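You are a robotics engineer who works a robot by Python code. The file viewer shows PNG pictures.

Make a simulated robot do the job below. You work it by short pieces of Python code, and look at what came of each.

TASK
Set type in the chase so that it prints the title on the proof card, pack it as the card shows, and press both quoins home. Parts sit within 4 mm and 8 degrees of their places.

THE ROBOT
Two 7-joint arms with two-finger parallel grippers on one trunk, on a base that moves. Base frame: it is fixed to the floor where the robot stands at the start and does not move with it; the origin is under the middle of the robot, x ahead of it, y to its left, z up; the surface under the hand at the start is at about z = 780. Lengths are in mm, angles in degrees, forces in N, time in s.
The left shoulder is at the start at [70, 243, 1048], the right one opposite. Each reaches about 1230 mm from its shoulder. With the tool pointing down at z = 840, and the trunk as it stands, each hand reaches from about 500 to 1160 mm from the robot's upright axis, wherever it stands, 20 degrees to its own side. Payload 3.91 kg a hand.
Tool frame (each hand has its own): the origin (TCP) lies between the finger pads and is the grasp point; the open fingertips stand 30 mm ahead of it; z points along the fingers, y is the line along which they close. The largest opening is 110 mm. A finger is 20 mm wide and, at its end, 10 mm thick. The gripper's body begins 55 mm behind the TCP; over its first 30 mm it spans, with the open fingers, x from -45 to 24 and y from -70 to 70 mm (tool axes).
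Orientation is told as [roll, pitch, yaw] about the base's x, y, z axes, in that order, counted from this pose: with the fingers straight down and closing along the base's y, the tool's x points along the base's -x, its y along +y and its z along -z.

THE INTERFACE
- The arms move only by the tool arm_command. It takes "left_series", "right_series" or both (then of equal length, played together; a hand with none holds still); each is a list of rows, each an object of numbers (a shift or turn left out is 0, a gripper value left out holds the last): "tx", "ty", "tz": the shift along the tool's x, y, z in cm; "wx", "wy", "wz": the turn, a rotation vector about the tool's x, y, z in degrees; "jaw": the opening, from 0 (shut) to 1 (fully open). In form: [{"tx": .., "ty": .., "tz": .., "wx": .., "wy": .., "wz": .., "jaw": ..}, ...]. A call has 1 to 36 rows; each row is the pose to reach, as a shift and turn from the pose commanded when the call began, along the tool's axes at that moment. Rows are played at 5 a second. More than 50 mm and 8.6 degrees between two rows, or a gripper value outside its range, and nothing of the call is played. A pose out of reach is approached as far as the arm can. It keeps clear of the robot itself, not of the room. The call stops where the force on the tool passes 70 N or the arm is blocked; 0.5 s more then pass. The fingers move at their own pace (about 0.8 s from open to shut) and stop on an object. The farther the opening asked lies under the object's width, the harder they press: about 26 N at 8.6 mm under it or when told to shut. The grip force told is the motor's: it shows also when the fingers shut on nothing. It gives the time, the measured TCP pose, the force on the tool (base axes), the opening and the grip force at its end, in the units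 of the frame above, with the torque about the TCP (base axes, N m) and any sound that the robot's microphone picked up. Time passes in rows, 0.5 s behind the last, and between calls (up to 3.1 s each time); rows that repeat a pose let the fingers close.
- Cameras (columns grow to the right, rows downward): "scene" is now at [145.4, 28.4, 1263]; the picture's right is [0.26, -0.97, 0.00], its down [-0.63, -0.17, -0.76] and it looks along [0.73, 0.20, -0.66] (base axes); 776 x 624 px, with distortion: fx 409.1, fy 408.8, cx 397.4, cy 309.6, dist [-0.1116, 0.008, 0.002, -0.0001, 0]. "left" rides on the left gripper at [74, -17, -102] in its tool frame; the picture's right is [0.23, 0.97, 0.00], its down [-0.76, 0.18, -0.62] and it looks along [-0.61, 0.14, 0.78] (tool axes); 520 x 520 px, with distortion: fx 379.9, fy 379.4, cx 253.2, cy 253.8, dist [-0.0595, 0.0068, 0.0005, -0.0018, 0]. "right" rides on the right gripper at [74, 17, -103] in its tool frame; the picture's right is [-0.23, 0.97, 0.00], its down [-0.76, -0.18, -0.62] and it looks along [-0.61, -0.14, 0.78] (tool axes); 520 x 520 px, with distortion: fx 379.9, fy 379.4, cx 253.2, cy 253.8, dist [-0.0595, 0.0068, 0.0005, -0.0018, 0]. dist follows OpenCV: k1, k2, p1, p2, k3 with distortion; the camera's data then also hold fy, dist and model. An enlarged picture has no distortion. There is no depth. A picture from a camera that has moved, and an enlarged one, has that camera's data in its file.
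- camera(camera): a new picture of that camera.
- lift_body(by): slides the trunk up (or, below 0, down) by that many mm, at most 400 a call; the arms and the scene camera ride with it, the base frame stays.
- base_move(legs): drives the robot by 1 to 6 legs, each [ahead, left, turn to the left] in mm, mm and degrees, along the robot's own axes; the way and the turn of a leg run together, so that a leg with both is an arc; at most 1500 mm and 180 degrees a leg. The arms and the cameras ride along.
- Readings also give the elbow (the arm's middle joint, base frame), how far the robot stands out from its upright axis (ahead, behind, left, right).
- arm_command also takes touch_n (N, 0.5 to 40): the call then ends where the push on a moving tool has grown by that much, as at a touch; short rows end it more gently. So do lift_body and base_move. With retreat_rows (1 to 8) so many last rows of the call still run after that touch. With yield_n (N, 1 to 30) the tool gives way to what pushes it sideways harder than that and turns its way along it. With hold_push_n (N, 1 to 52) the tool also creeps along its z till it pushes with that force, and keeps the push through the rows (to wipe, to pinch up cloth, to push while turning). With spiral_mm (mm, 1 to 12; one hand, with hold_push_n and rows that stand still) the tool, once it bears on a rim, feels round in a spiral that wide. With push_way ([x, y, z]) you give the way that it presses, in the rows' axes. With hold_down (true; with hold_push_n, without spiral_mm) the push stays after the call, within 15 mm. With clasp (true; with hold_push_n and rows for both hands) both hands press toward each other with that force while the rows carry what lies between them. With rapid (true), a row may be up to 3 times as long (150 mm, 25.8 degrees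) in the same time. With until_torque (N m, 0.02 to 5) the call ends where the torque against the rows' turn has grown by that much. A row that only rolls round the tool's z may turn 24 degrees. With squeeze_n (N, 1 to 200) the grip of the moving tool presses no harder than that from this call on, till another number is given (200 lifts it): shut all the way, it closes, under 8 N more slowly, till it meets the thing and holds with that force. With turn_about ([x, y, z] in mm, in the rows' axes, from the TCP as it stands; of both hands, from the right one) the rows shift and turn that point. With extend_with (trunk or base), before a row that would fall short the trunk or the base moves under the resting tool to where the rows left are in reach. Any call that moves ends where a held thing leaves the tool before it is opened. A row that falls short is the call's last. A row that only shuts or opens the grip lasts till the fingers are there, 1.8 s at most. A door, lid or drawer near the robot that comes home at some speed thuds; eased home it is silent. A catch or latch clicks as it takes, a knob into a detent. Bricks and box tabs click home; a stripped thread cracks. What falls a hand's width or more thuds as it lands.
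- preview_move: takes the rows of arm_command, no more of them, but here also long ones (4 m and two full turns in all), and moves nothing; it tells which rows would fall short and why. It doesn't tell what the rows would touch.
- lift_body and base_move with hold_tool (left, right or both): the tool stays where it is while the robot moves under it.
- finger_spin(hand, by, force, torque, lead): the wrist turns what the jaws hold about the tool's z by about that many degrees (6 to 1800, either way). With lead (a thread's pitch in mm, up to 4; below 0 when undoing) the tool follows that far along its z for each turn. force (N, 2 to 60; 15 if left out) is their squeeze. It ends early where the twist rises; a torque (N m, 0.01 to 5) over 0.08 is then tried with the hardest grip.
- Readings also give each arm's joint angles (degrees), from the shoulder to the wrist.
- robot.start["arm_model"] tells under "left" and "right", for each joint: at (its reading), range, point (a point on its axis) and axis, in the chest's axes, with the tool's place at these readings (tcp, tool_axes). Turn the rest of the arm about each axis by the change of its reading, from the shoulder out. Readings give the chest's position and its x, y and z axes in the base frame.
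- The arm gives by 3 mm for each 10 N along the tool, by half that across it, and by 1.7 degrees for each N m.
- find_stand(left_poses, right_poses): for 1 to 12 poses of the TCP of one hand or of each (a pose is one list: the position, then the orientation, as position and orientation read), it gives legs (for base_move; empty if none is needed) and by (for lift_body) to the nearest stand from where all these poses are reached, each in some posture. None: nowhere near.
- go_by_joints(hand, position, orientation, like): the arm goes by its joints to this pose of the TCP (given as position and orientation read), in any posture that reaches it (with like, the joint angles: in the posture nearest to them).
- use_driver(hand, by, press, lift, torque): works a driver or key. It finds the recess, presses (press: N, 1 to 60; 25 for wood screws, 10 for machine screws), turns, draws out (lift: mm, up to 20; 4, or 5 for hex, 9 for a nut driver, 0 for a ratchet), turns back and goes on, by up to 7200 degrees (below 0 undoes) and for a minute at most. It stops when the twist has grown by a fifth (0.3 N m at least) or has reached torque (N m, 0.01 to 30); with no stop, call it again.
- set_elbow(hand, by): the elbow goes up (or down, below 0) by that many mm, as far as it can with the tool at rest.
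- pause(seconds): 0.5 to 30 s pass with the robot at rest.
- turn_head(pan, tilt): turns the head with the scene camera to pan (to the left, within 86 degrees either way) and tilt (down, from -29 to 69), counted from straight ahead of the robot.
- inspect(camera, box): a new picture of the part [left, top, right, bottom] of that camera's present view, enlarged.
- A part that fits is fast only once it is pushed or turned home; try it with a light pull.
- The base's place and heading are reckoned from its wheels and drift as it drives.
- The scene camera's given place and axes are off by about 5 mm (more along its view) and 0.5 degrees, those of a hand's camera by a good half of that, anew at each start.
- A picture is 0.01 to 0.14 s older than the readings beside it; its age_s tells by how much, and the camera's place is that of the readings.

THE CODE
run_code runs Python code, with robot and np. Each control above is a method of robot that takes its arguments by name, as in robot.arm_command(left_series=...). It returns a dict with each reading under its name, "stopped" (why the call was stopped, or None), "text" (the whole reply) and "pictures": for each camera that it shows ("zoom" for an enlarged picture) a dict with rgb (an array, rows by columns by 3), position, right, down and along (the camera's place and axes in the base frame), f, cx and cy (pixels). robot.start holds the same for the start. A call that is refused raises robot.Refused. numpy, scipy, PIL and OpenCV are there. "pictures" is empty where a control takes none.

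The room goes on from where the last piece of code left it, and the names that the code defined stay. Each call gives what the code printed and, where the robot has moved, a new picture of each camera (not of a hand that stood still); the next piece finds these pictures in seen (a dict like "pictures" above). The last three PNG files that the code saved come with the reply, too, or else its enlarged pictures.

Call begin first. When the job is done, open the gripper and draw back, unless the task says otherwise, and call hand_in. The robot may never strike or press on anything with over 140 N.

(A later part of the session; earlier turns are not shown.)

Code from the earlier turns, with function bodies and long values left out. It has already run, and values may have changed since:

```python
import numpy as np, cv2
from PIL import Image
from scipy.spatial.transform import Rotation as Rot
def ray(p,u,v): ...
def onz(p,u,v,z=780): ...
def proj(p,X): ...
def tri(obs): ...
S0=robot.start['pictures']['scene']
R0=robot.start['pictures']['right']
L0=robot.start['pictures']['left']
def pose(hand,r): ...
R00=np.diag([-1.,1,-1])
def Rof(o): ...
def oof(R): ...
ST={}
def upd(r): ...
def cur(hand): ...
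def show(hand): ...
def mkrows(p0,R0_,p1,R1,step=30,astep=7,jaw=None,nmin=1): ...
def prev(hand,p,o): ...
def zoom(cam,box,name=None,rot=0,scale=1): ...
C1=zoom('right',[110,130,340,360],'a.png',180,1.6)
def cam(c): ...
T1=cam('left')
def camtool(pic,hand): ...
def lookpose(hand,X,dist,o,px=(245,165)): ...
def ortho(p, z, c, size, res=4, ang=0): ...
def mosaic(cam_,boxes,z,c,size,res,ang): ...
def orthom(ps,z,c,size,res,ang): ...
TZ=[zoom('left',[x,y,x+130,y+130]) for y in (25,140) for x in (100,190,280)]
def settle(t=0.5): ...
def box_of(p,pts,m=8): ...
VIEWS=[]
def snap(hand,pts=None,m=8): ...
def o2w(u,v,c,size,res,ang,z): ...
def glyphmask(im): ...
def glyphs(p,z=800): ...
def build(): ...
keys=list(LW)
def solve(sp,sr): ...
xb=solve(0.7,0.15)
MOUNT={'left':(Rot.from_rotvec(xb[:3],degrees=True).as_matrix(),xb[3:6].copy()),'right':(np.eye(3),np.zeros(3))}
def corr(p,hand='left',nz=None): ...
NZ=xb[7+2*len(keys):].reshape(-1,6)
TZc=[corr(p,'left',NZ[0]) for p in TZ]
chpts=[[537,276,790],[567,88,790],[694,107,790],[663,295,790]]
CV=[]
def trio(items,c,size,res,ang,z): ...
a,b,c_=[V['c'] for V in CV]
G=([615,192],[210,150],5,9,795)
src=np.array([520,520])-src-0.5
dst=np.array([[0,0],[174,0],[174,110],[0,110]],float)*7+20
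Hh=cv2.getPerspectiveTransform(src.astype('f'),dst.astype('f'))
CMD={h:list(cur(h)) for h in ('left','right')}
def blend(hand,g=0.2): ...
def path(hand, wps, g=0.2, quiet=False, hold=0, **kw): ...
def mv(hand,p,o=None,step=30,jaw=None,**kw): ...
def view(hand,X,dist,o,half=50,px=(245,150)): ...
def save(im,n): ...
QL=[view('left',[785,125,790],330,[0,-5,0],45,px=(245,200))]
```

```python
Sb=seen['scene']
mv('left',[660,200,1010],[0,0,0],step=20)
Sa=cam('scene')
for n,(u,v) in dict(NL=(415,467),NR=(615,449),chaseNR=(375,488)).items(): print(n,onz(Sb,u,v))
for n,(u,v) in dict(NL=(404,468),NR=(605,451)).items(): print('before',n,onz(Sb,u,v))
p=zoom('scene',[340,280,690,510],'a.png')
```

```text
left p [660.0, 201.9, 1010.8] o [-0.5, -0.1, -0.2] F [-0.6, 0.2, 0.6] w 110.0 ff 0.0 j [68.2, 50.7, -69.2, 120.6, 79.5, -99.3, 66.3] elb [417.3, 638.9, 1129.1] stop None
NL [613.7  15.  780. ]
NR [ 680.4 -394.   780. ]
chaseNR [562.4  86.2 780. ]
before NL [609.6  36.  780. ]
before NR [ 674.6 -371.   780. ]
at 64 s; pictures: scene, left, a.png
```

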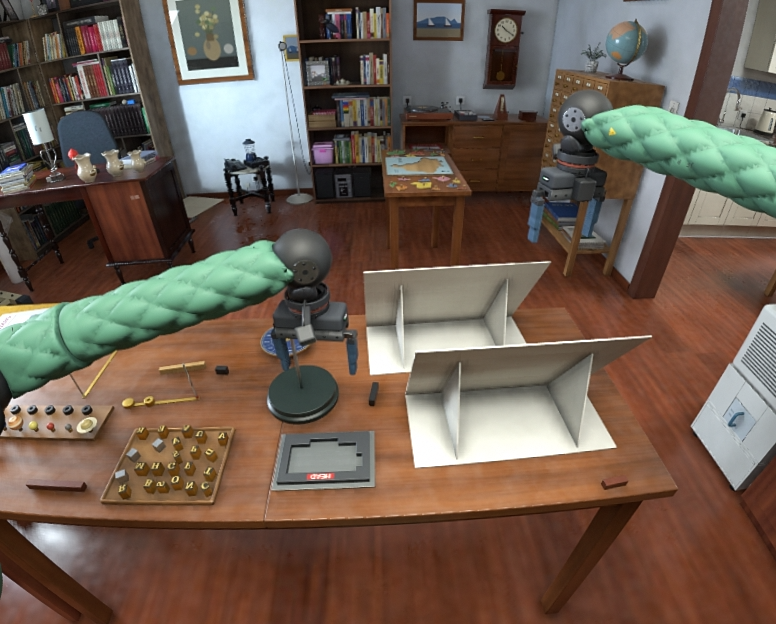

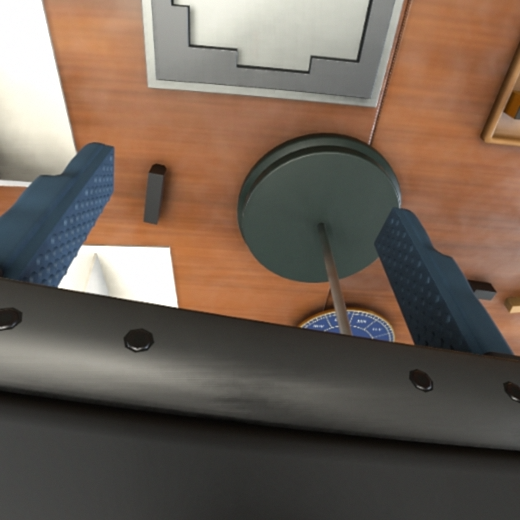

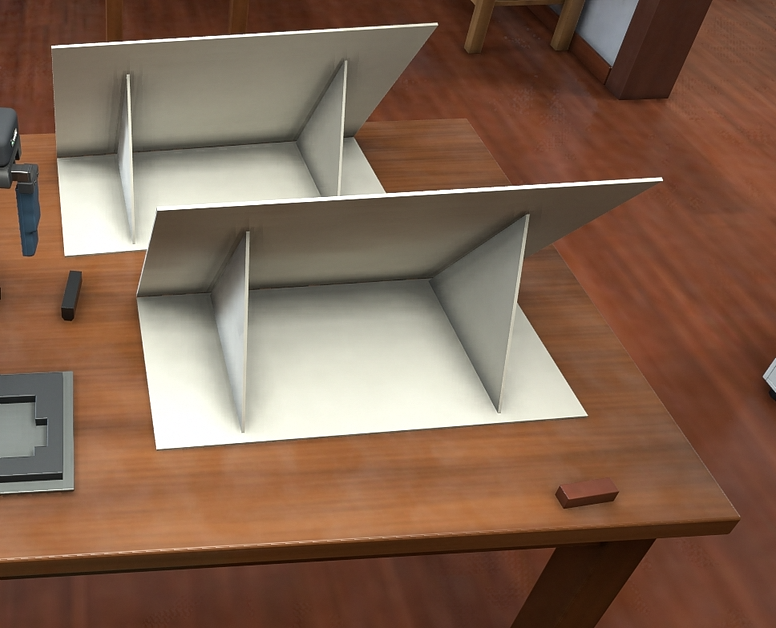

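```python
La=cam('left');Lc=corr(La)
print('post top',tri([(S0,351,184),(Sa,290,330)]))
print('post base',tri([(S0,355,262),(Lc,323,225)]))
print('card2 topL',tri([(S0,439,132),(Sa,363,272)]))
print('card1 topL',tri([(S0,485,193),(Sb,401,354)]))
print('rod top',tri([(S0,231,220),(T1,230,292),(L0,116,186)]))
print('rod base',tri([(S0,241,264),(T1,233,224),(L0,129,162)]))
print('card1 farL',onz(corr(QL[0]['full']),172,196))
print('card2 nearL',onz(corr(QL[0]['full']),257,258),onz(Lc,171,247))
print('card1 top now',onz(Sa,413,353,1030),onz(Sa,651,336,1030),'card2',onz(Sa,363,272,1030),onz(Sa,549,262,1030))
zoom('scene',[0,310,260,460],'a.png')
```

```text
post top (array([778.7, 282.7, 966.2]), [array([ 0.1, -0. ]), array([-0.1,  0. ])])
post base (array([775.3, 290.3, 802.7]), [array([-2.6, -0.5]), array([-5.2, -0.5])])
card2 topL (array([ 920.3,  154.5, 1025.4]), [array([1.1, 0.1]), array([-0.9, -0. ])])
card1 topL (array([ 653.2,   46.7, 1034.7]), [array([0.2, 0. ]), array([-0.2, -0. ])])
rod top (array([740.6, 541.9, 872.3]), [array([-5.6,  4.3]), array([  0.8, -10.5]), array([-10.3,  20.1])])
rod base (array([745.5, 538.9, 772.5]), [array([-1.2,  0.4]), array([-2.4, -1.1]), array([0.5, 1.8])])
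card1 farL [799.7  57.5 780. ]
card2 nearL [855.6 148.9 780. ] [855.3 149.5 780. ]
card1 top now [ 659.7   28.  1030. ] [ 739.1 -397.9 1030. ] card2 [ 912.5  151.  1030. ] [ 998.1 -265.6 1030. ]
at 64 s; pictures: a.png
```

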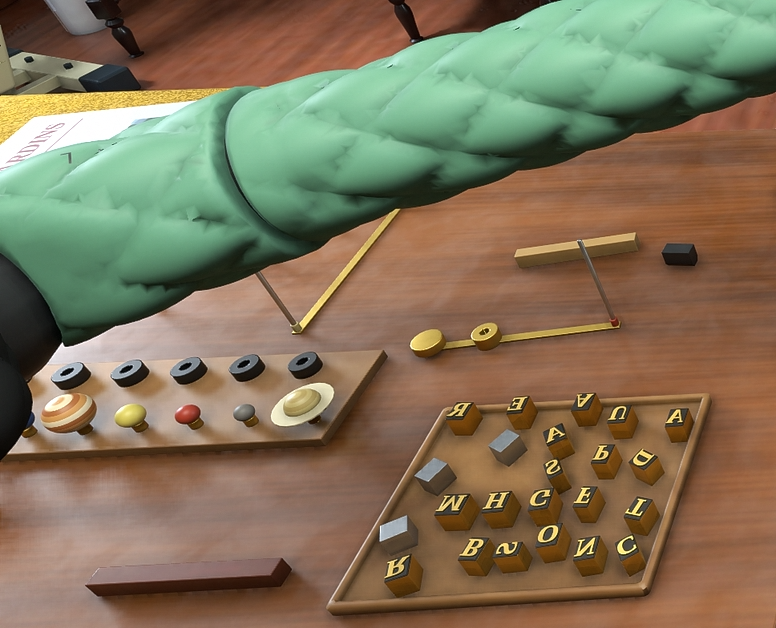

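```python
print('rod2',tri([(S0,97,190),(L0,410,235)]),onz(corr(L0),388,190),onz(corr(L0),500,231))
def quad(a,b,c,d,s=8):
    a,b,c,d=map(lambda x:np.array(x,float),(a,b,c,d))
    n=int(np.linalg.norm(b-a)/s)+2;m=int(np.linalg.norm(d-a)/s)+2
    u,v=np.meshgrid(np.linspace(0,1,n),np.linspace(0,1,m));u=u.ravel()[:,None];v=v.ravel()[:,None]
    return (1-v)*((1-u)*a+u*b)+v*((1-u)*d+u*c)
def line(a,b,s=4):
    a,b=np.array(a,float),np.array(b,float);return a+np.linspace(0,1,int(np.linalg.norm(b-a)/s)+2)[:,None]*(b-a)
def disc(c,r,z): return np.array([[c[0]+q*np.cos(t),c[1]+q*np.sin(t),z] for q in np.arange(0,r+1,r/8) for t in np.linspace(0,6.28,60)])
def card(fl,nl,tl,ex):
    fl,nl,tl,ex=map(np.array,(fl,nl,tl,ex))
    out=[quad(fl,fl+ex,tl+ex,tl),quad(nl,nl+ex,fl+ex,fl)]
    for s in (0.19,0.81): out.append(quad(nl+s*ex,fl+s*ex,fl+0.85*(tl-fl)+s*ex,fl+0.85*(tl-fl)+s*ex))
    return np.vstack(out)
OB=dict(card1=card([800,57,783],[610,20,783],[662,32,1035],[74.,-422,0]),
        card2=card([1045,180,783],[855,149,783],[915,155,1035],[74.,-422,0]),
        post=np.vstack([line([777,287,800],[777,287,970]),disc([777,287],78,806)]),
        rod1=line([743,535,780],[743,535,880]),
        rod2=line([735,800,780],[735,800,930]),rod3=line([770,960,780],[770,960,950]),
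        planets=quad([590,735,815],[690,750,815],[650,1050,815],[550,1035,815]))
def boxd(Q,lo,hi): return np.linalg.norm(np.maximum(np.maximum(np.array(lo)-Q,Q-np.array(hi)),0),axis=1)
def clear(hand,P,R_,w):
    best=(1e9,None)
    cy=-17 if hand=='left' else 17
    for n,X in OB.items():
        Q=(X-P)@R_
        Q=Q[np.linalg.norm(Q-[0,0,-90],axis=1)<330]
        if not len(Q): continue
        for part,d in (('body',boxd(Q,[-48,-75,-125],[28,75,-50])),('finger',boxd(Q,[-12,-w/2-20,-55],[12,w/2+20,30])),('cam',boxd(Q,[20,cy-25,-150],[105,cy+25,-80])),('wrist',boxd(Q,[0,0,-200],[0,0,-150])-60)):
            if d.min()<best[0]: best=(round(float(d.min()),1),n,part)
    return best
_path=path
def path(hand,wps,minclear=12,**kw):
    pp,RR=CMD[hand];w=ST[hand+'_grip_width'];best=(1e9,)
    for wp in wps:
        p,o=np.array(wp[0],float),wp[1]
        R1=RR if o is None else (o if np.shape(o)==(3,3) else Rof(o))
        if len(wp)>3 and wp[3] is not None: w=max(w,wp[3])
        rv=Rot.from_matrix(RR.T@R1).as_rotvec()
        n=int(max(np.linalg.norm(p-pp)/15,np.degrees(np.linalg.norm(rv))/8))+1
        for s in np.linspace(0,1,n+1)[1:]:
            c=clear(hand,pp+(p-pp)*s,RR@Rot.from_rotvec(rv*s).as_matrix(),w)
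            if c[0]<best[0]: best=c
        pp,RR=p,R1
    if best[0]<minclear: raise Exception('clearance %s'%(best,))
    if best[0]<30: print('  clearance',best)
    return _path(hand,wps,**kw)
print(clear('left',np.array([678.5,109.2,964.9]),Rof([0,-5,0]),110))
mv('left',[620,400,1030],[0,0,0],quiet=True)
RG=[view('left',[825,560,795],330,[0,0,0],105)]
RG.append(view('left',[825,560,795],330,[0,0,80],105))
LS=[view('left',[470,700,795],260,[0,12,0],80)]
LS.append(view('left',[470,700,795],260,[0,0,-70],80));show('left')
save(np.hstack([ortho(V['c'],800,[825,560],[220,100],4,9) for V in RG]),'a.png')
save(np.hstack([ortho(V['c'],800,[470,700],[180,100],4,9) for V in LS]),'b.png')
```

```text
rod2 (array([663.5, 774.6, 959.6]), [array([-4.5,  2.1]), array([-10.5,   7.9])]) [703.2 839.3 780. ] [ 723.3 1011.6  780. ]
(0.0, 'card1', 'finger')
left p [458.7, 723.2, 931.1] o [-0.2, 0.0, -69.9] F [-0.1, 0.8, -0.3] w 110.0 ff 0.0 j [50.1, 104.8, -73.0, 114.5, 89.6, -66.0, -58.7] elb [-2.1, 774.4, 1327.6] stop None
at 79 s; pictures: scene, left, a.png, b.png
```

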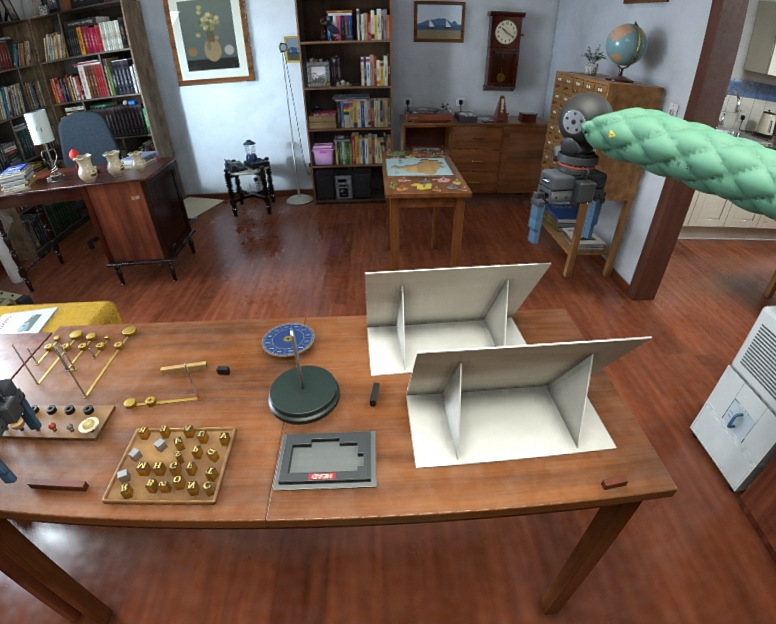

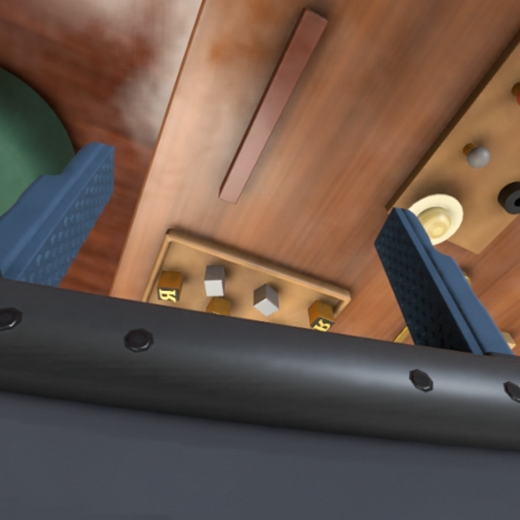

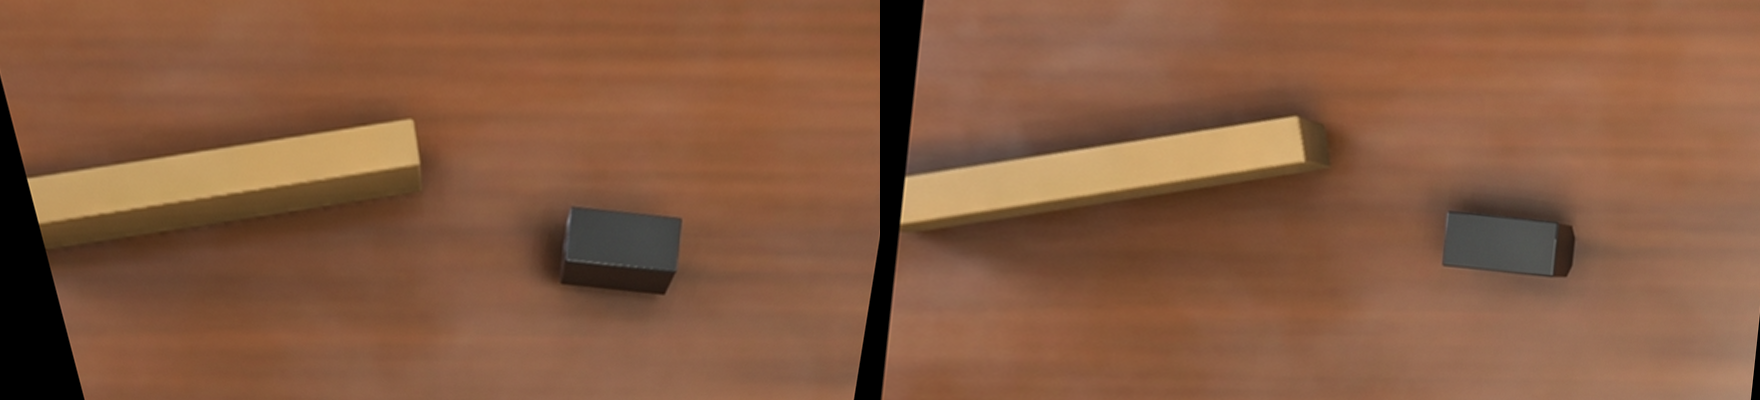

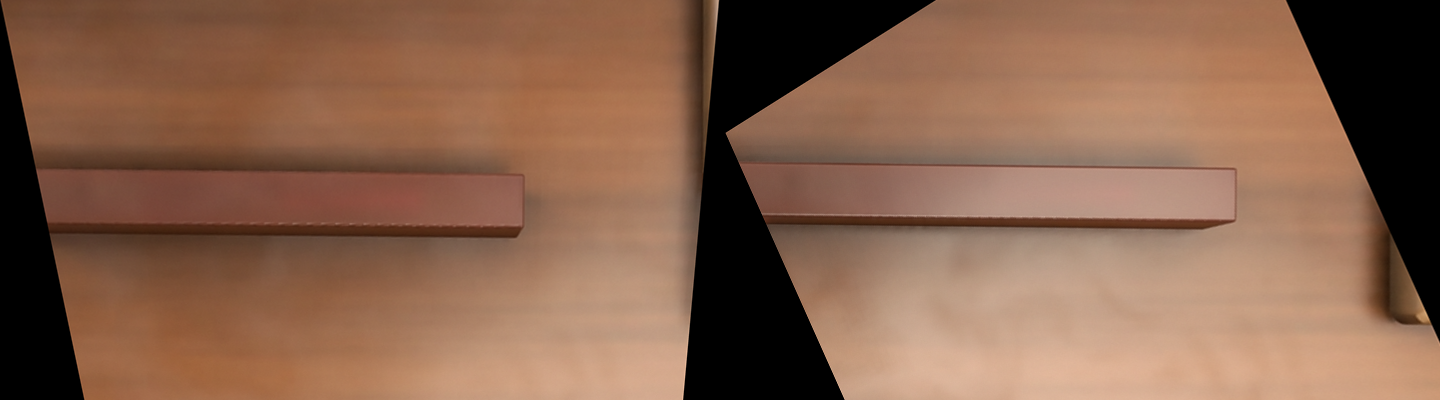

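```python
OB['rod2']=line([700,835,780],[700,835,960]);OB['rod3']=line([723,1010,780],[723,1010,960])
a,b=[V['c'] for V in RG];G=([825,560],[220,100],4,9,800)
for n,p1,p2 in (('reglet top far',(413,119),(1299-880,116)),('reglet top near',(419,165),(1305-880,162)),('reglet bot near',(422,190),(1331-880,165)),('q top FL',(571,208),(1448-880,211)),('q top FR',(681,218),(1558-880,222)),('q top NR',(676,271),(1553-880,276)),('q top NL',(566,260),(1443-880,265))):
    print(n,trio([(a,p1),(b,p2)],*G))
a,b=[V['c'] for V in LS];G=([470,700],[180,100],4,9,800)
for n,p1,p2 in (('stick top far',(524,175),(1236-720,169)),('stick top near',(523,226),(1235-720,220)),('stick bot near',(517,238),(1205-720,229))):
    print(n,trio([(a,p1),(b,p2)],*G))
# type body from TZc mosaic: bottom corner vs top corner
save(orthom(TZc,808.5,[568,500],[230,190],6,9),'a.png')
```

```text
reglet top far (array([845.2, 570. , 797.1]), [array([-0.3, -0.4]), array([-0.3,  0.4])])
reglet top near (array([834. , 566.7, 797.1]), [array([-0.3, -0.4]), array([-0.3,  0.4])])
reglet bot near (array([834.6, 566.5, 781.9]), [array([-0.1, -0.1]), array([-0.1,  0.1])])
q top FL (array([827.3, 527.4, 801.9]), [array([-0. , -0.1]), array([-0.1,  0.1])])
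q top FR (array([828.9, 500. , 802.2]), [array([-0.2, -0.3]), array([-0.2,  0.3])])
q top NR (array([815.6, 499.1, 802.5]), [array([-0.4, -0.5]), array([-0.4,  0.5])])
q top NL (array([814. , 526.5, 802.5]), [array([-0.3, -0.5]), array([-0.4,  0.4])])
stick top far (array([484.4, 660.1, 795.1]), [array([-0.2,  2. ]), array([-1.8, -1.1])])
stick top near (array([471.6, 658.3, 795.1]), [array([-0.2,  2.1]), array([-1.9, -1.1])])
stick bot near (array([471. , 658.2, 780.8]), [array([-0.2,  2.3]), array([-2. , -1.2])])
at 79 s; pictures: a.png
```

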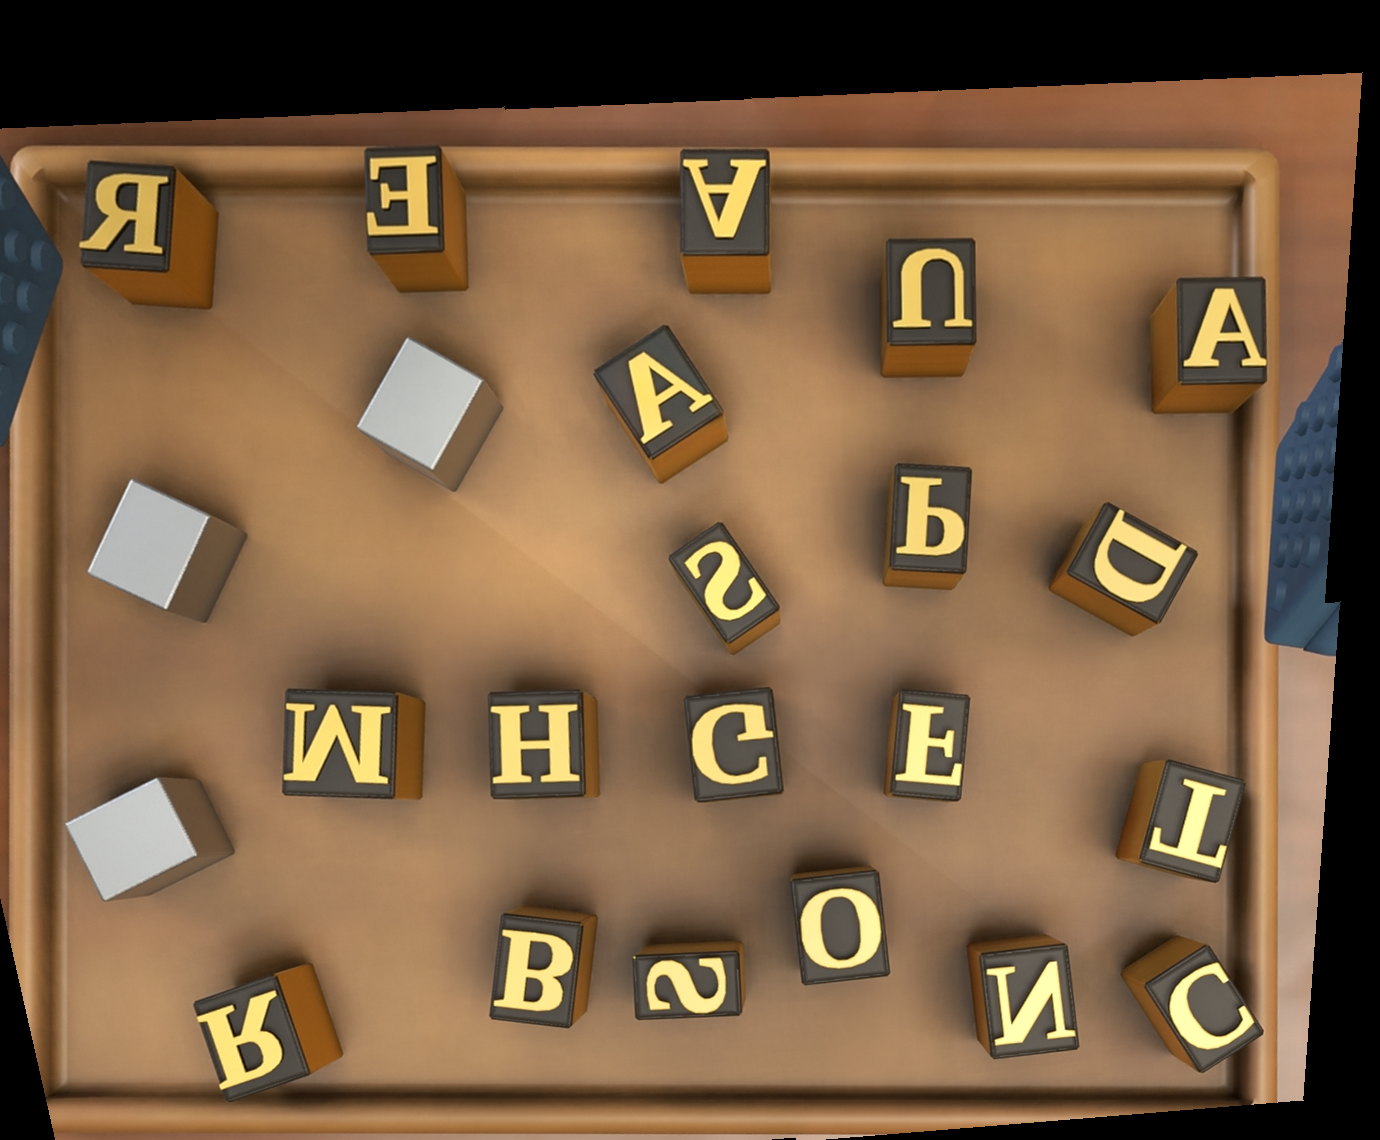

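```python
p=cam('right')
PZ=[zoom('right',[190,185,280,275]),zoom('right',[260,185,350,275])]
save(np.hstack([np.fliplr(np.rot90(q['rgb'],2)) for q in PZ]),'a.png')
G=([568,500],[230,190],6,9,808.5)
ims=[ortho(VIEWS[i]['c'],808.5,[568,500],[230,190],6,9)[300:950,0:560] for i in (0,2,3)]
save(np.hstack(ims),'b.png')
import subprocess;print(subprocess.run('fc-list | head -20; find / -iname "*LiberationSerif*" 2>/dev/null | head',shell=True,capture_output=True,text=True).stdout if False else '')
```

```text
at 79 s; pictures: a.png, b.png
```

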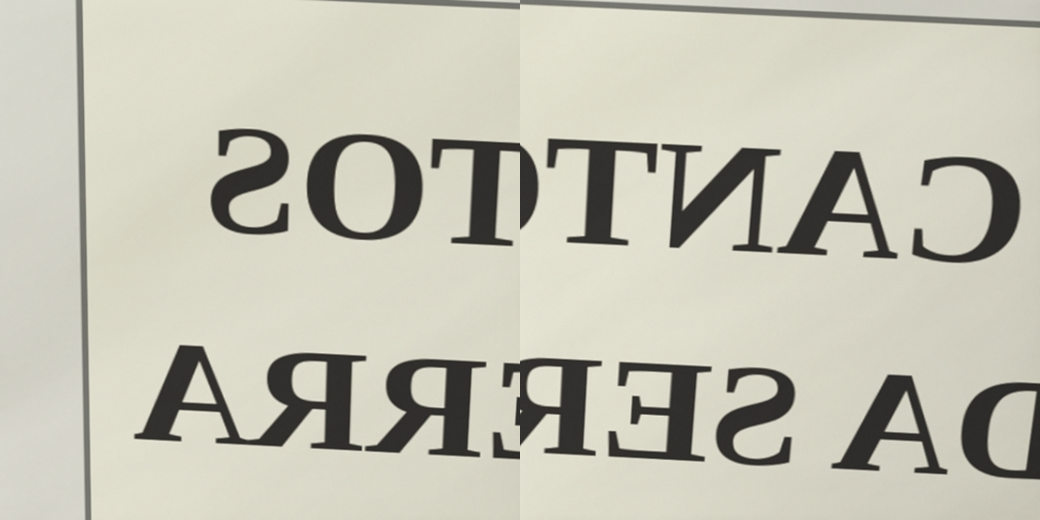

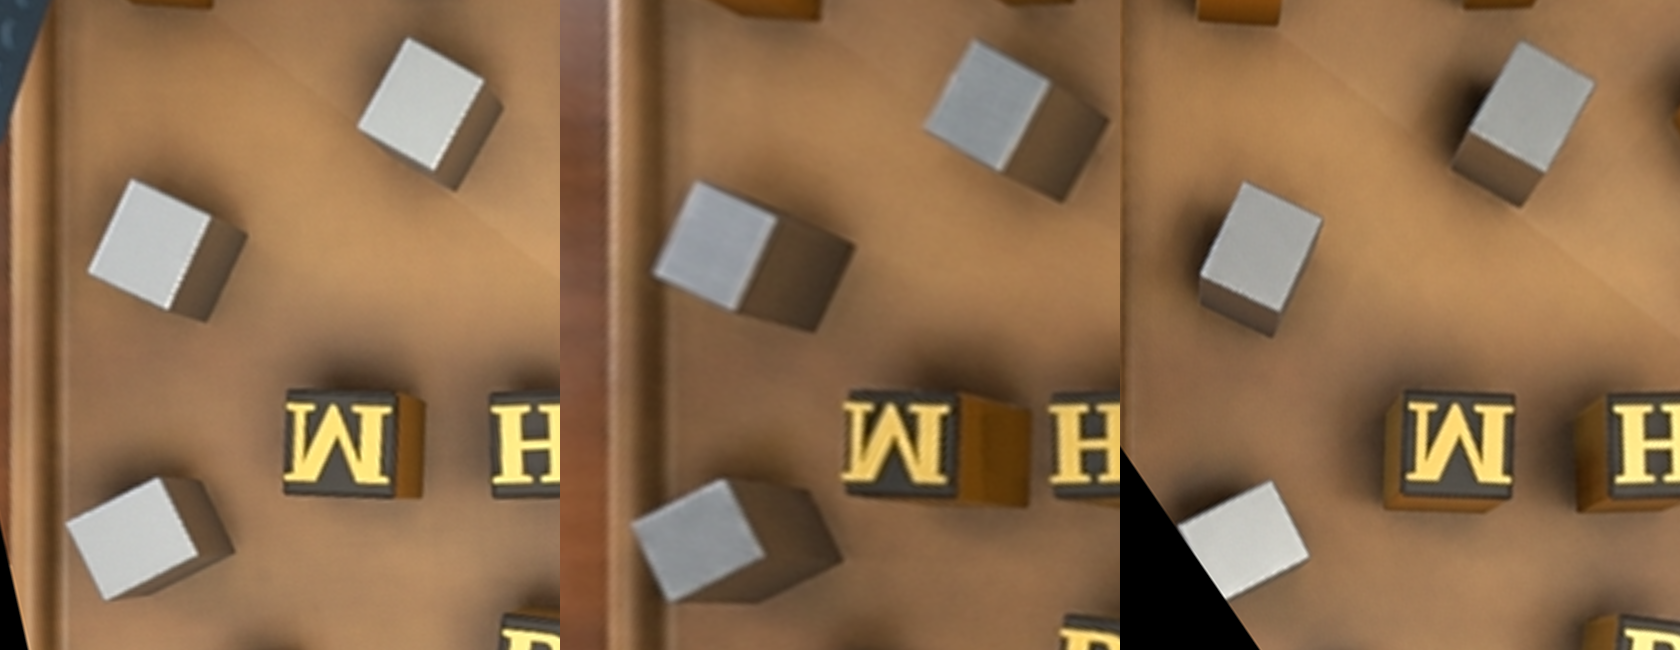

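```python
G=([568,500],[230,190],6,9,808.5)
v0,v2,v3=[VIEWS[i]['c'] for i in (0,2,3)]
print(trio([(v0,(131,480)),(v2,(696-560,481)),(v3,(1244-1120,483))],*G))
print(trio([(v0,(211,516)),(v2,(777-560,517)),(v3,(1323-1120,519))],*G))
print('bottom',trio([(v0,(207,621)),(v2,(816-560,633)),(v3,(1272-1120,637))],*G))
print('M top',trio([(v0,(395,798)),(v2,(957-560,797)),(v3,(1513-1120,797))],*G))
print('M bot',trio([(v0,(421,798)),(v2,(1029-560,807)),(v3,(1495-1120,813))],*G))
COR=dict(R1=[(88,161),(176,165),(169,271),(82,266)],E=[(365,149),(441,147),(444,251),(367,254)],A1=[(770,254),(681,254),(681,150),(769,150)],
 A2=[(1177,278),(1265,278),(1266,383),(1177,383)],A3=[(594,371),(668,325),(723,414),(649,460)],S1=[(669,558),(722,522),(779,608),(726,644)],
 D=[(1067,576),(1107,503),(1197,552),(1158,625)],T=[(1220,882),(1139,863),(1166,760),(1245,778)],O=[(890,975),(801,983),(791,877),(879,870)],
 S2=[(636,1020),(634,955),(740,951),(742,1017)],N=[(1079,1049),(991,1058),(981,953),(1068,944)],C=[(1263,1031),(1201,1072),(1140,985),(1204,944)],
 R2=[(310,1074),(227,1101),(194,1001),(276,974)],
 sp1=[(407,338),(484,381),(434,470),(357,427)],sp2=[(131,480),(211,516),(168,609),(88,571)],sp3=[(105,901),(66,823),(159,777),(198,855)],
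 U=[(887,239),(975,239),(976,343),(887,343)],P=[(896,464),(972,467),(966,573),(892,570)],M=[(286,689),(396,692),(394,798),(283,796)],H=[(490,692),(585,691),(586,797),(491,798)],
 G=[(685,695),(772,688),(783,794),(696,801)],F=[(900,690),(970,694),(962,800),(892,796)],B=[(500,912),(582,920),(572,1027),(490,1019)])
PC={}
for k,cs in COR.items():
    zt=806 if k.startswith('sp') else 808.5
    W=np.array([onz(TZc[0],*proj(TZc[0],o2w(u,v,*G))[0],zt) for u,v in cs])
    c=W.mean(0);hd=(W[0]+W[1]-W[2]-W[3])/2;wd=(W[1]+W[2]-W[0]-W[3])/2
    PC[k]=dict(c=c,h=np.degrees(np.arctan2(hd[1],hd[0]))%360,L=np.linalg.norm(hd),w=np.linalg.norm(wd),W=W)
    print(k,c,round(PC[k]['h'],1),round(PC[k]['L'],1),round(PC[k]['w'],1))
ims=[orthom(TZc,809.3,PC[k]['c'],[22,22],16,PC[k]['h']) for k in ('S1','S2','O','N')]
save(np.hstack(ims),'a.png')
```

```text
(array([568.5, 595.5, 806. ]), [array([ 0.2, -0.1]), array([ 0.1, -0.1]), array([0.2, 0.2])])
(array([564.7, 581.4, 805.7]), [array([ 0.1, -0. ]), array([ 0.1, -0.1]), array([0.2, 0.2])])
bottom (array([548.1, 586.3, 786.2]), [array([ 0.1, -0.2]), array([-0.2,  0. ]), array([-0.,  0.])])
M top (array([522.9, 542.8, 807.8]), [array([-0.1,  0.4]), array([ 0.1, -0. ]), array([-0.2, -0.1])])
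M bot (array([522.8, 542.2, 788.6]), [array([-1. , -0.4]), array([0.3, 0.4]), array([ 0.7, -0.2])])
R1 [611.7 601.6 808.5] 5.5 17.6 14.6
E [621.4 556.7 808.5] 10.4 17.4 12.8
A1 [629.5 503.8 808.5] 189.3 17.3 14.7
A2 [621.3 418.8 808.5] 9.3 17.5 14.7
A3 [596.4 509.8 808.5] 40.7 17.4 14.5
S1 [566.7 494.1 808.5] 42.5 17.2 10.7
D [580.5 427.4 808.5] 70.6 17.2 13.8
T [539.8 410.7 808.5] 174.9 17.8 13.7
O [513.3 466.  808.5] 194.7 17.7 14.8
S2 [499.5 489.5 808.5] 100.9 17.7 10.9
N [505.9 432.8 808.5] 194.7 17.6 14.7
C [509.2 404.3 808.5] 223.6 17.6 12.5
R2 [479.6 560.  808.5] 207.5 17.6 14.5
sp1 [588.8 549.3 806. ] 339.7 17.2 14.8
sp2 [558.4 590.7 806. ] 343.9 17.1 14.8
sp3 [509.  585.8 806. ] 125.3 17.4 14.7
U [620.2 467.6 808.5] 9.3 17.3 14.7
P [582.8 461.6 808.5] 6.3 17.7 12.5
M [530.3 553.1 808.5] 7.7 17.8 18.4
H [535.3 520.5 808.5] 9.5 17.7 15.8
G [540.4 488.2 808.5] 14.9 17.8 14.5
F [545.5 455.8 808.5] 4.7 17.7 11.7
B [498.2 514.9 808.5] 3.7 17.9 13.7
at 79 s; pictures: a.png
```

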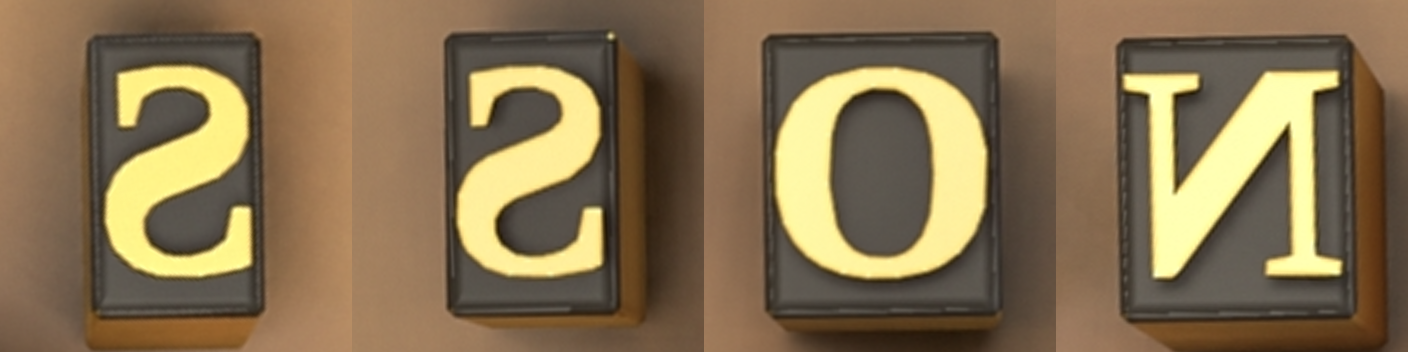

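```python
def dirv(a): return np.array([np.cos(np.radians(a)),np.sin(np.radians(a)),0])
mv('left',[520,500,920],[0,0,-81.5],jaw=24,quiet=True)
mv('left',[520,330,900],[0,0,-81.5],jaw=24);settle();show('left')
F1=cam('left');F1z=zoom('left',[170,100,330,260],'a.png')
s=cam('scene');uv=proj(s,CMD['left'][0])[0];zoom('scene',[uv[0]-50,uv[1]-45,uv[0]+50,uv[1]+35],'b.png')
def rect(c,a,l,w): 
    e=dirv(a)[:2];f=dirv(a+90)[:2];c=np.array(c)[:2]
    return np.array([c+e*l/2+f*w/2,c+e*l/2-f*w/2,c-e*l/2-f*w/2,c-e*l/2+f*w/2])
def sep(A,B):
    best=-1e9
    for P in (A,B):
        for i in range(2):
            e=P[i+1]-P[i];n=np.array([-e[1],e[0]])/np.linalg.norm(e)
            a=A@n;b=B@n;best=max(best,b.min()-a.max(),a.min()-b.max())
    return best
def pickclear(k,off,gone=(),op=24,axis=0):
    q=PC[k];a=q['h']+axis;out=(99,None)
    for s in (1,-1):
        F=rect(q['c']+dirv(a+90)*off+s*dirv(a)*(op/2+5),a,10,20)
        for j,o in PC.items():
            if j==k or j in gone: continue
            d=sep(F,rect(o['c'],o['h'],17.8,o['w']+0.2))
            if d<out[0]: out=(round(d,1),j)
    return out
for k in list(COR)[:16]:
    off=10.7-PC[k]['w']/2
    print(k,'off',round(off,1),pickclear(k,off),'centre',pickclear(k,0),'neg',pickclear(k,-off),'cross',pickclear(k,0,op=PC[k]['w']+6,axis=90))
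```

```text
left p [519.9, 329.8, 900.2] o [-0.1, 0.0, -81.5] F [0.0, -0.4, 0.2] w 23.7 ff 0.0 j [52.7, 71.9, -70.3, 134.1, 70.6, -86.2, -20.5] elb [238.5, 747.0, 1138.0] stop None
left p [519.5, 328.6, 899.9] o [-0.2, 0.0, -81.5] F [-0.8, 0.0, -0.1] w 23.7 ff 0.1 j [52.8, 71.8, -70.2, 134.1, 70.7, -86.3, -20.5] elb [237.7, 745.8, 1138.1] stop None
R1 off 3.4 (np.float64(21.0), 'sp2') centre (np.float64(21.0), 'sp2') neg (np.float64(21.0), 'sp2') cross (np.float64(18.4), 'E')
E off 4.3 (np.float64(-0.1), 'sp1') centre (np.float64(-0.1), 'sp1') neg (np.float64(-0.1), 'sp1') cross (np.float64(13.7), 'sp1')
A1 off 3.3 (np.float64(1.6), 'A3') centre (np.float64(-1.2), 'A3') neg (np.float64(-1.7), 'A3') cross (np.float64(6.4), 'U')
A2 off 3.3 (np.float64(8.6), 'D') centre (np.float64(10.2), 'D') neg (np.float64(11.8), 'D') cross (np.float64(18.4), 'D')
A3 off 3.4 (np.float64(1.7), 'S1') centre (np.float64(1.7), 'S1') neg (np.float64(1.7), 'S1') cross (np.float64(3.7), 'A1')
S1 off 5.4 (np.float64(-8.6), 'G') centre (np.float64(-6.1), 'G') neg (np.float64(-1.8), 'G') cross (np.float64(2.1), 'G')
D off 3.8 (np.float64(1.6), 'P') centre (np.float64(3.3), 'P') neg (np.float64(4.9), 'P') cross (np.float64(10.0), 'A2')
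T off 3.9 (np.float64(-2.8), 'C') centre (np.float64(-2.8), 'C') neg (np.float64(-1.4), 'C') cross (np.float64(9.2), 'C')
O off 3.3 (np.float64(-1.6), 'F') centre (np.float64(0.6), 'F') neg (np.float64(1.0), 'G') cross (np.float64(-3.4), 'S2')
S2 off 5.2 (np.float64(-3.9), 'B') centre (np.float64(-4.6), 'B') neg (np.float64(-4.8), 'B') cross (np.float64(7.2), 'B')
N off 3.4 (np.float64(7.1), 'T') centre (np.float64(10.4), 'T') neg (np.float64(9.3), 'O') cross (np.float64(-1.8), 'C')
C off 4.4 (np.float64(-4.4), 'T') centre (np.float64(-1.1), 'T') neg (np.float64(-2.2), 'N') cross (np.float64(-0.7), 'N')
R2 off 3.5 (np.float64(8.8), 'sp3') centre (np.float64(8.3), 'sp3') neg (np.float64(7.8), 'sp3') cross (np.float64(18.3), 'B')
sp1 off 3.3 (np.float64(-1.2), 'E') centre (np.float64(0.5), 'E') neg (np.float64(2.2), 'E') cross (np.float64(7.1), 'E')
sp2 off 3.3 (np.float64(16.4), 'sp1') centre (np.float64(13.2), 'sp1') neg (np.float64(11.0), 'sp1') cross (np.float64(11.3), 'M')
sp3 off 3.4 (np.float64(4.6), 'M') centre (np.float64(4.6), 'M') neg (np.float64(4.6), 'M') cross (np.float64(8.8), 'R2')
at 83 s; pictures: scene, left, a.png, b.png
```

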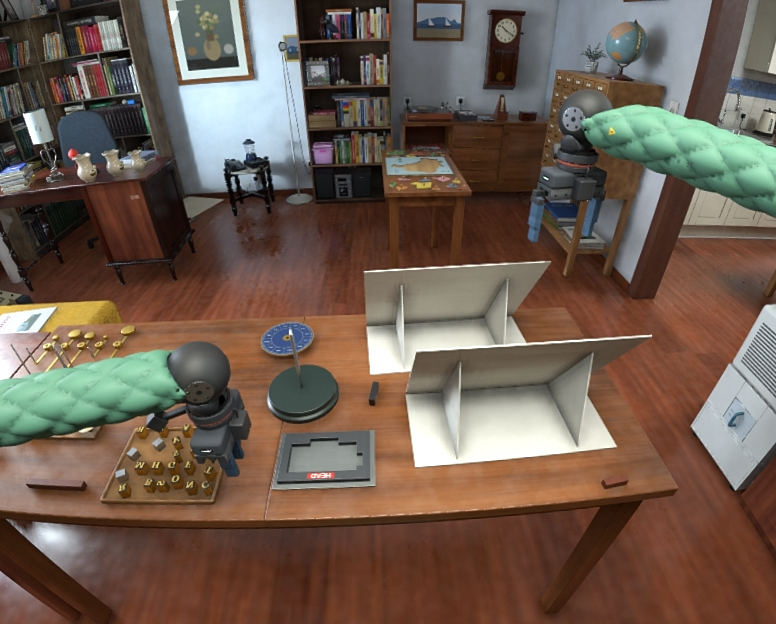

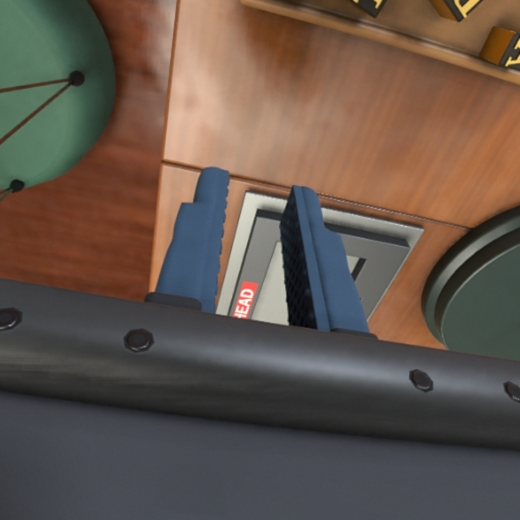

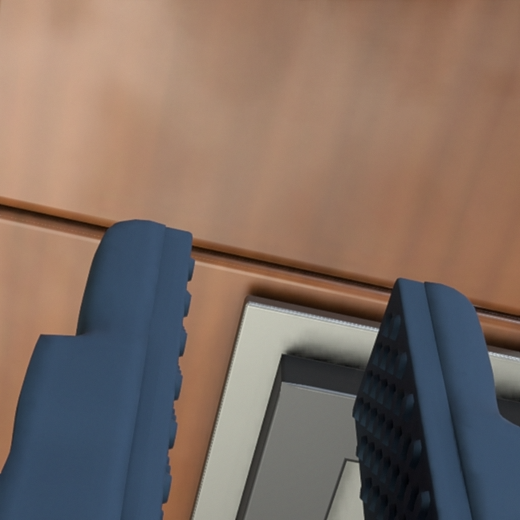

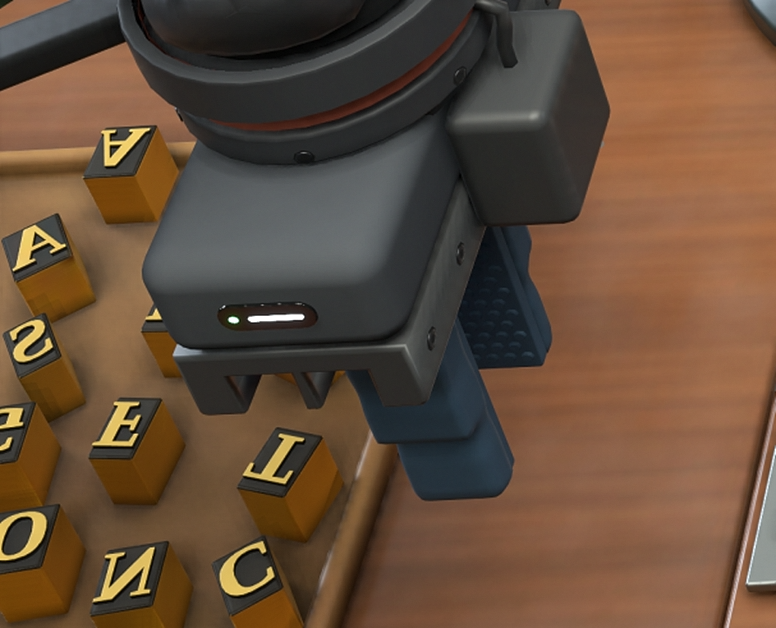

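```python
allV=VIEWS+CV+QL+RG+LS
ts=np.array([V['R'].T@(V['full']['position']-V['P']) for V in allV])
Rs=Rot.from_matrix([V['R'].T@np.stack([V['full']['right'],V['full']['down'],V['full']['along']],1) for V in allV])
np.set_printoptions(precision=2,suppress=True)
print(ts.mean(0),ts.std(0));Rm=Rs.mean();print(np.round(Rm.as_matrix().T,4).tolist(),np.degrees((Rm.inv()*Rs).as_rotvec()).std(0))
# nominal from start pictures
for p,h in((L0,'left'),(R0,'right')):
    print(np.round((R00.T@np.stack([p['right'],p['down'],p['along']],1)).T,4).tolist())
NOM={'left':(np.array([74,-17.2,-102.3]),Rm.as_matrix())}
def intool(p,hand='left'):
    q=dict(p);t,Rc=NOM[hand];dR,dt=MOUNT[hand]
    q['position']=t+Rc@dt;q['right'],q['down'],q['along']=(Rc@dR).T;return q
q=intool(F1z)
for uv in ((400,279),(192,233),(353,415),(475,305),(108,228)): print(uv,onz(q,*uv,30))
```

```text
[  73.97  -17.32 -102.48] [0.91 1.21 1.01]
[[0.2272, 0.9739, 0.0003], [-0.7615, 0.1778, -0.6233], [-0.607, 0.1414, 0.782]] [0.09 0.07 0.09]
[[0.2276, 0.9738, -0.0006], [-0.7616, 0.1775, -0.6233], [-0.6068, 0.1423, 0.782]]
[[-0.2276, 0.9737, 0.0006], [-0.7613, -0.1776, -0.6236], [-0.6072, -0.1425, 0.7817]]
(400, 279) [ 9.6  13.46 30.  ]
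(192, 233) [  9.82 -12.48  30.  ]
(353, 415) [-11.1   13.25  30.  ]
(475, 305) [ 8.26 23.58 30.  ]
(108, 228) [  8.19 -22.34  30.  ]
at 83 s; pictures: none, as the robot has not moved
```

```python
CA=8.45
CH0=np.array([561.3,264.0,0])   # inner corner at head, robot's left
def ch(s,t,z): return CH0+s*dirv(CA-90)+t*dirv(CA)+[0,0,z]   # s along the rows to the right, t from head to foot
def toch(X): d=np.array(X)-CH0; return np.array([d@dirv(CA-90),d@dirv(CA),X[2]])
for X in ([626.9,273.7,0],[645.9,143.4,0],[580.8,134.1,0],[561.1,263.2,0]): print(toch(X))
YP=CA-90
mv('left',ch(60,33,850),[0,0,YP],quiet=True);settle();blend('left')
V=snap('left');save(ortho(corr(V['full']),796.7,ch(66,33,0),[200,140],5,CA),'a.png')
mv('left',ch(60,33,823),[0,0,YP],step=10)
r=mv('left',ch(60,33,810),[0,0,YP],step=1,touch_n=2.5);print(r['text'])
settle();show('left')
```

```text
[ 0.04 66.31  0.  ]
[131.72  65.96   0.  ]
[131.36   0.2    0.  ]
[ 0.76 -0.32  0.  ]
left p [602.8, 209.6, 824.0] o [0.0, 0.0, -81.4] F [0.3, -0.5, -0.5] w 23.7 ff 0.0 j [52.0, 52.5, -73.2, 121.7, 62.9, -89.3, -15.6] elb [358.0, 648.6, 1038.6] stop None
left p [602.6, 209.4, 816.4] o [0.0, 0.0, -81.4] F [0.6, 0.6, 0.1] w 23.7 ff 0.4 j [51.5, 52.5, -73.4, 121.3, 62.4, -88.8, -15.8] elb [358.5, 648.4, 1034.5] stop stopped in row 10 (left hand): the force on the tool changed by as much as was asked; the commanded pose now lies on the row's line, as far along as the tool got
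  !! ["stopped in row 10 (left hand): the force on the tool changed by as much as was asked; the commanded pose now lies on the row's line, as far along as the tool got"]
t: 89.6
left_position: [602.6, 209.4, 816.4]
left_orientation: [0.0, 0.0, -81.4]
left_force: [0.6, 0.6, 0.1]
left_moment: [-0.03, 0.03, 0.0]
left_grip_width: 23.7
left_finger_force: 0.4
left_joint angles: [51.5, 52.5, -73.4, 121.3, 62.4, -88.8, -15.8]
left_elbow: [358.5, 648.4, 1034.5]
right_position: [879.9, -228.8, 1180.4]
right_orientation: [-0.1, -0.2, -160.2]
right_force: [-0.2, 0.6, 1.1]
right_moment: [0.0, 0.02, 0.0]
right_grip_width: 110.0
right_finger_force: 0.0
right_joint angles: [99.7, 40.4, -90.9, 86.6, -83.0, 95.5, 26.6]
right_elbow: [501.4, -563.4, 1326.7]
left joints allow a turn about the tool's z of: [160.0, -210.0]
trunk travel left (down, up): [-697.0, 243.0]
robot x, y, heading: [1.1, 0.4, 0.2]
stands out: [980.0, 270.0, 737.0, 649.0]
chest position: [11.7, 0.9, 1251.2]
chest axes: [[1.0, 0.0, -0.0096], [0.0, 1.0, -0.0003], [0.0096, 0.0003, 1.0]]
head pan, tilt: [5.1, 34.9]
stopped in row 10 (left hand): the force on the tool changed by as much as was asked; the commanded pose now lies on the row's line, as far along as the tool got
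left p [603.4, 208.8, 815.9] o [0.0, 0.0, -81.4] F [-0.9, 0.4, 1.3] w 23.8 ff 0.0 j [51.6, 52.4, -73.4, 121.2, 62.5, -88.9, -15.8] elb [354.3, 650.2, 1036.0] stop None
at 90 s; pictures: scene, left, a.png
```

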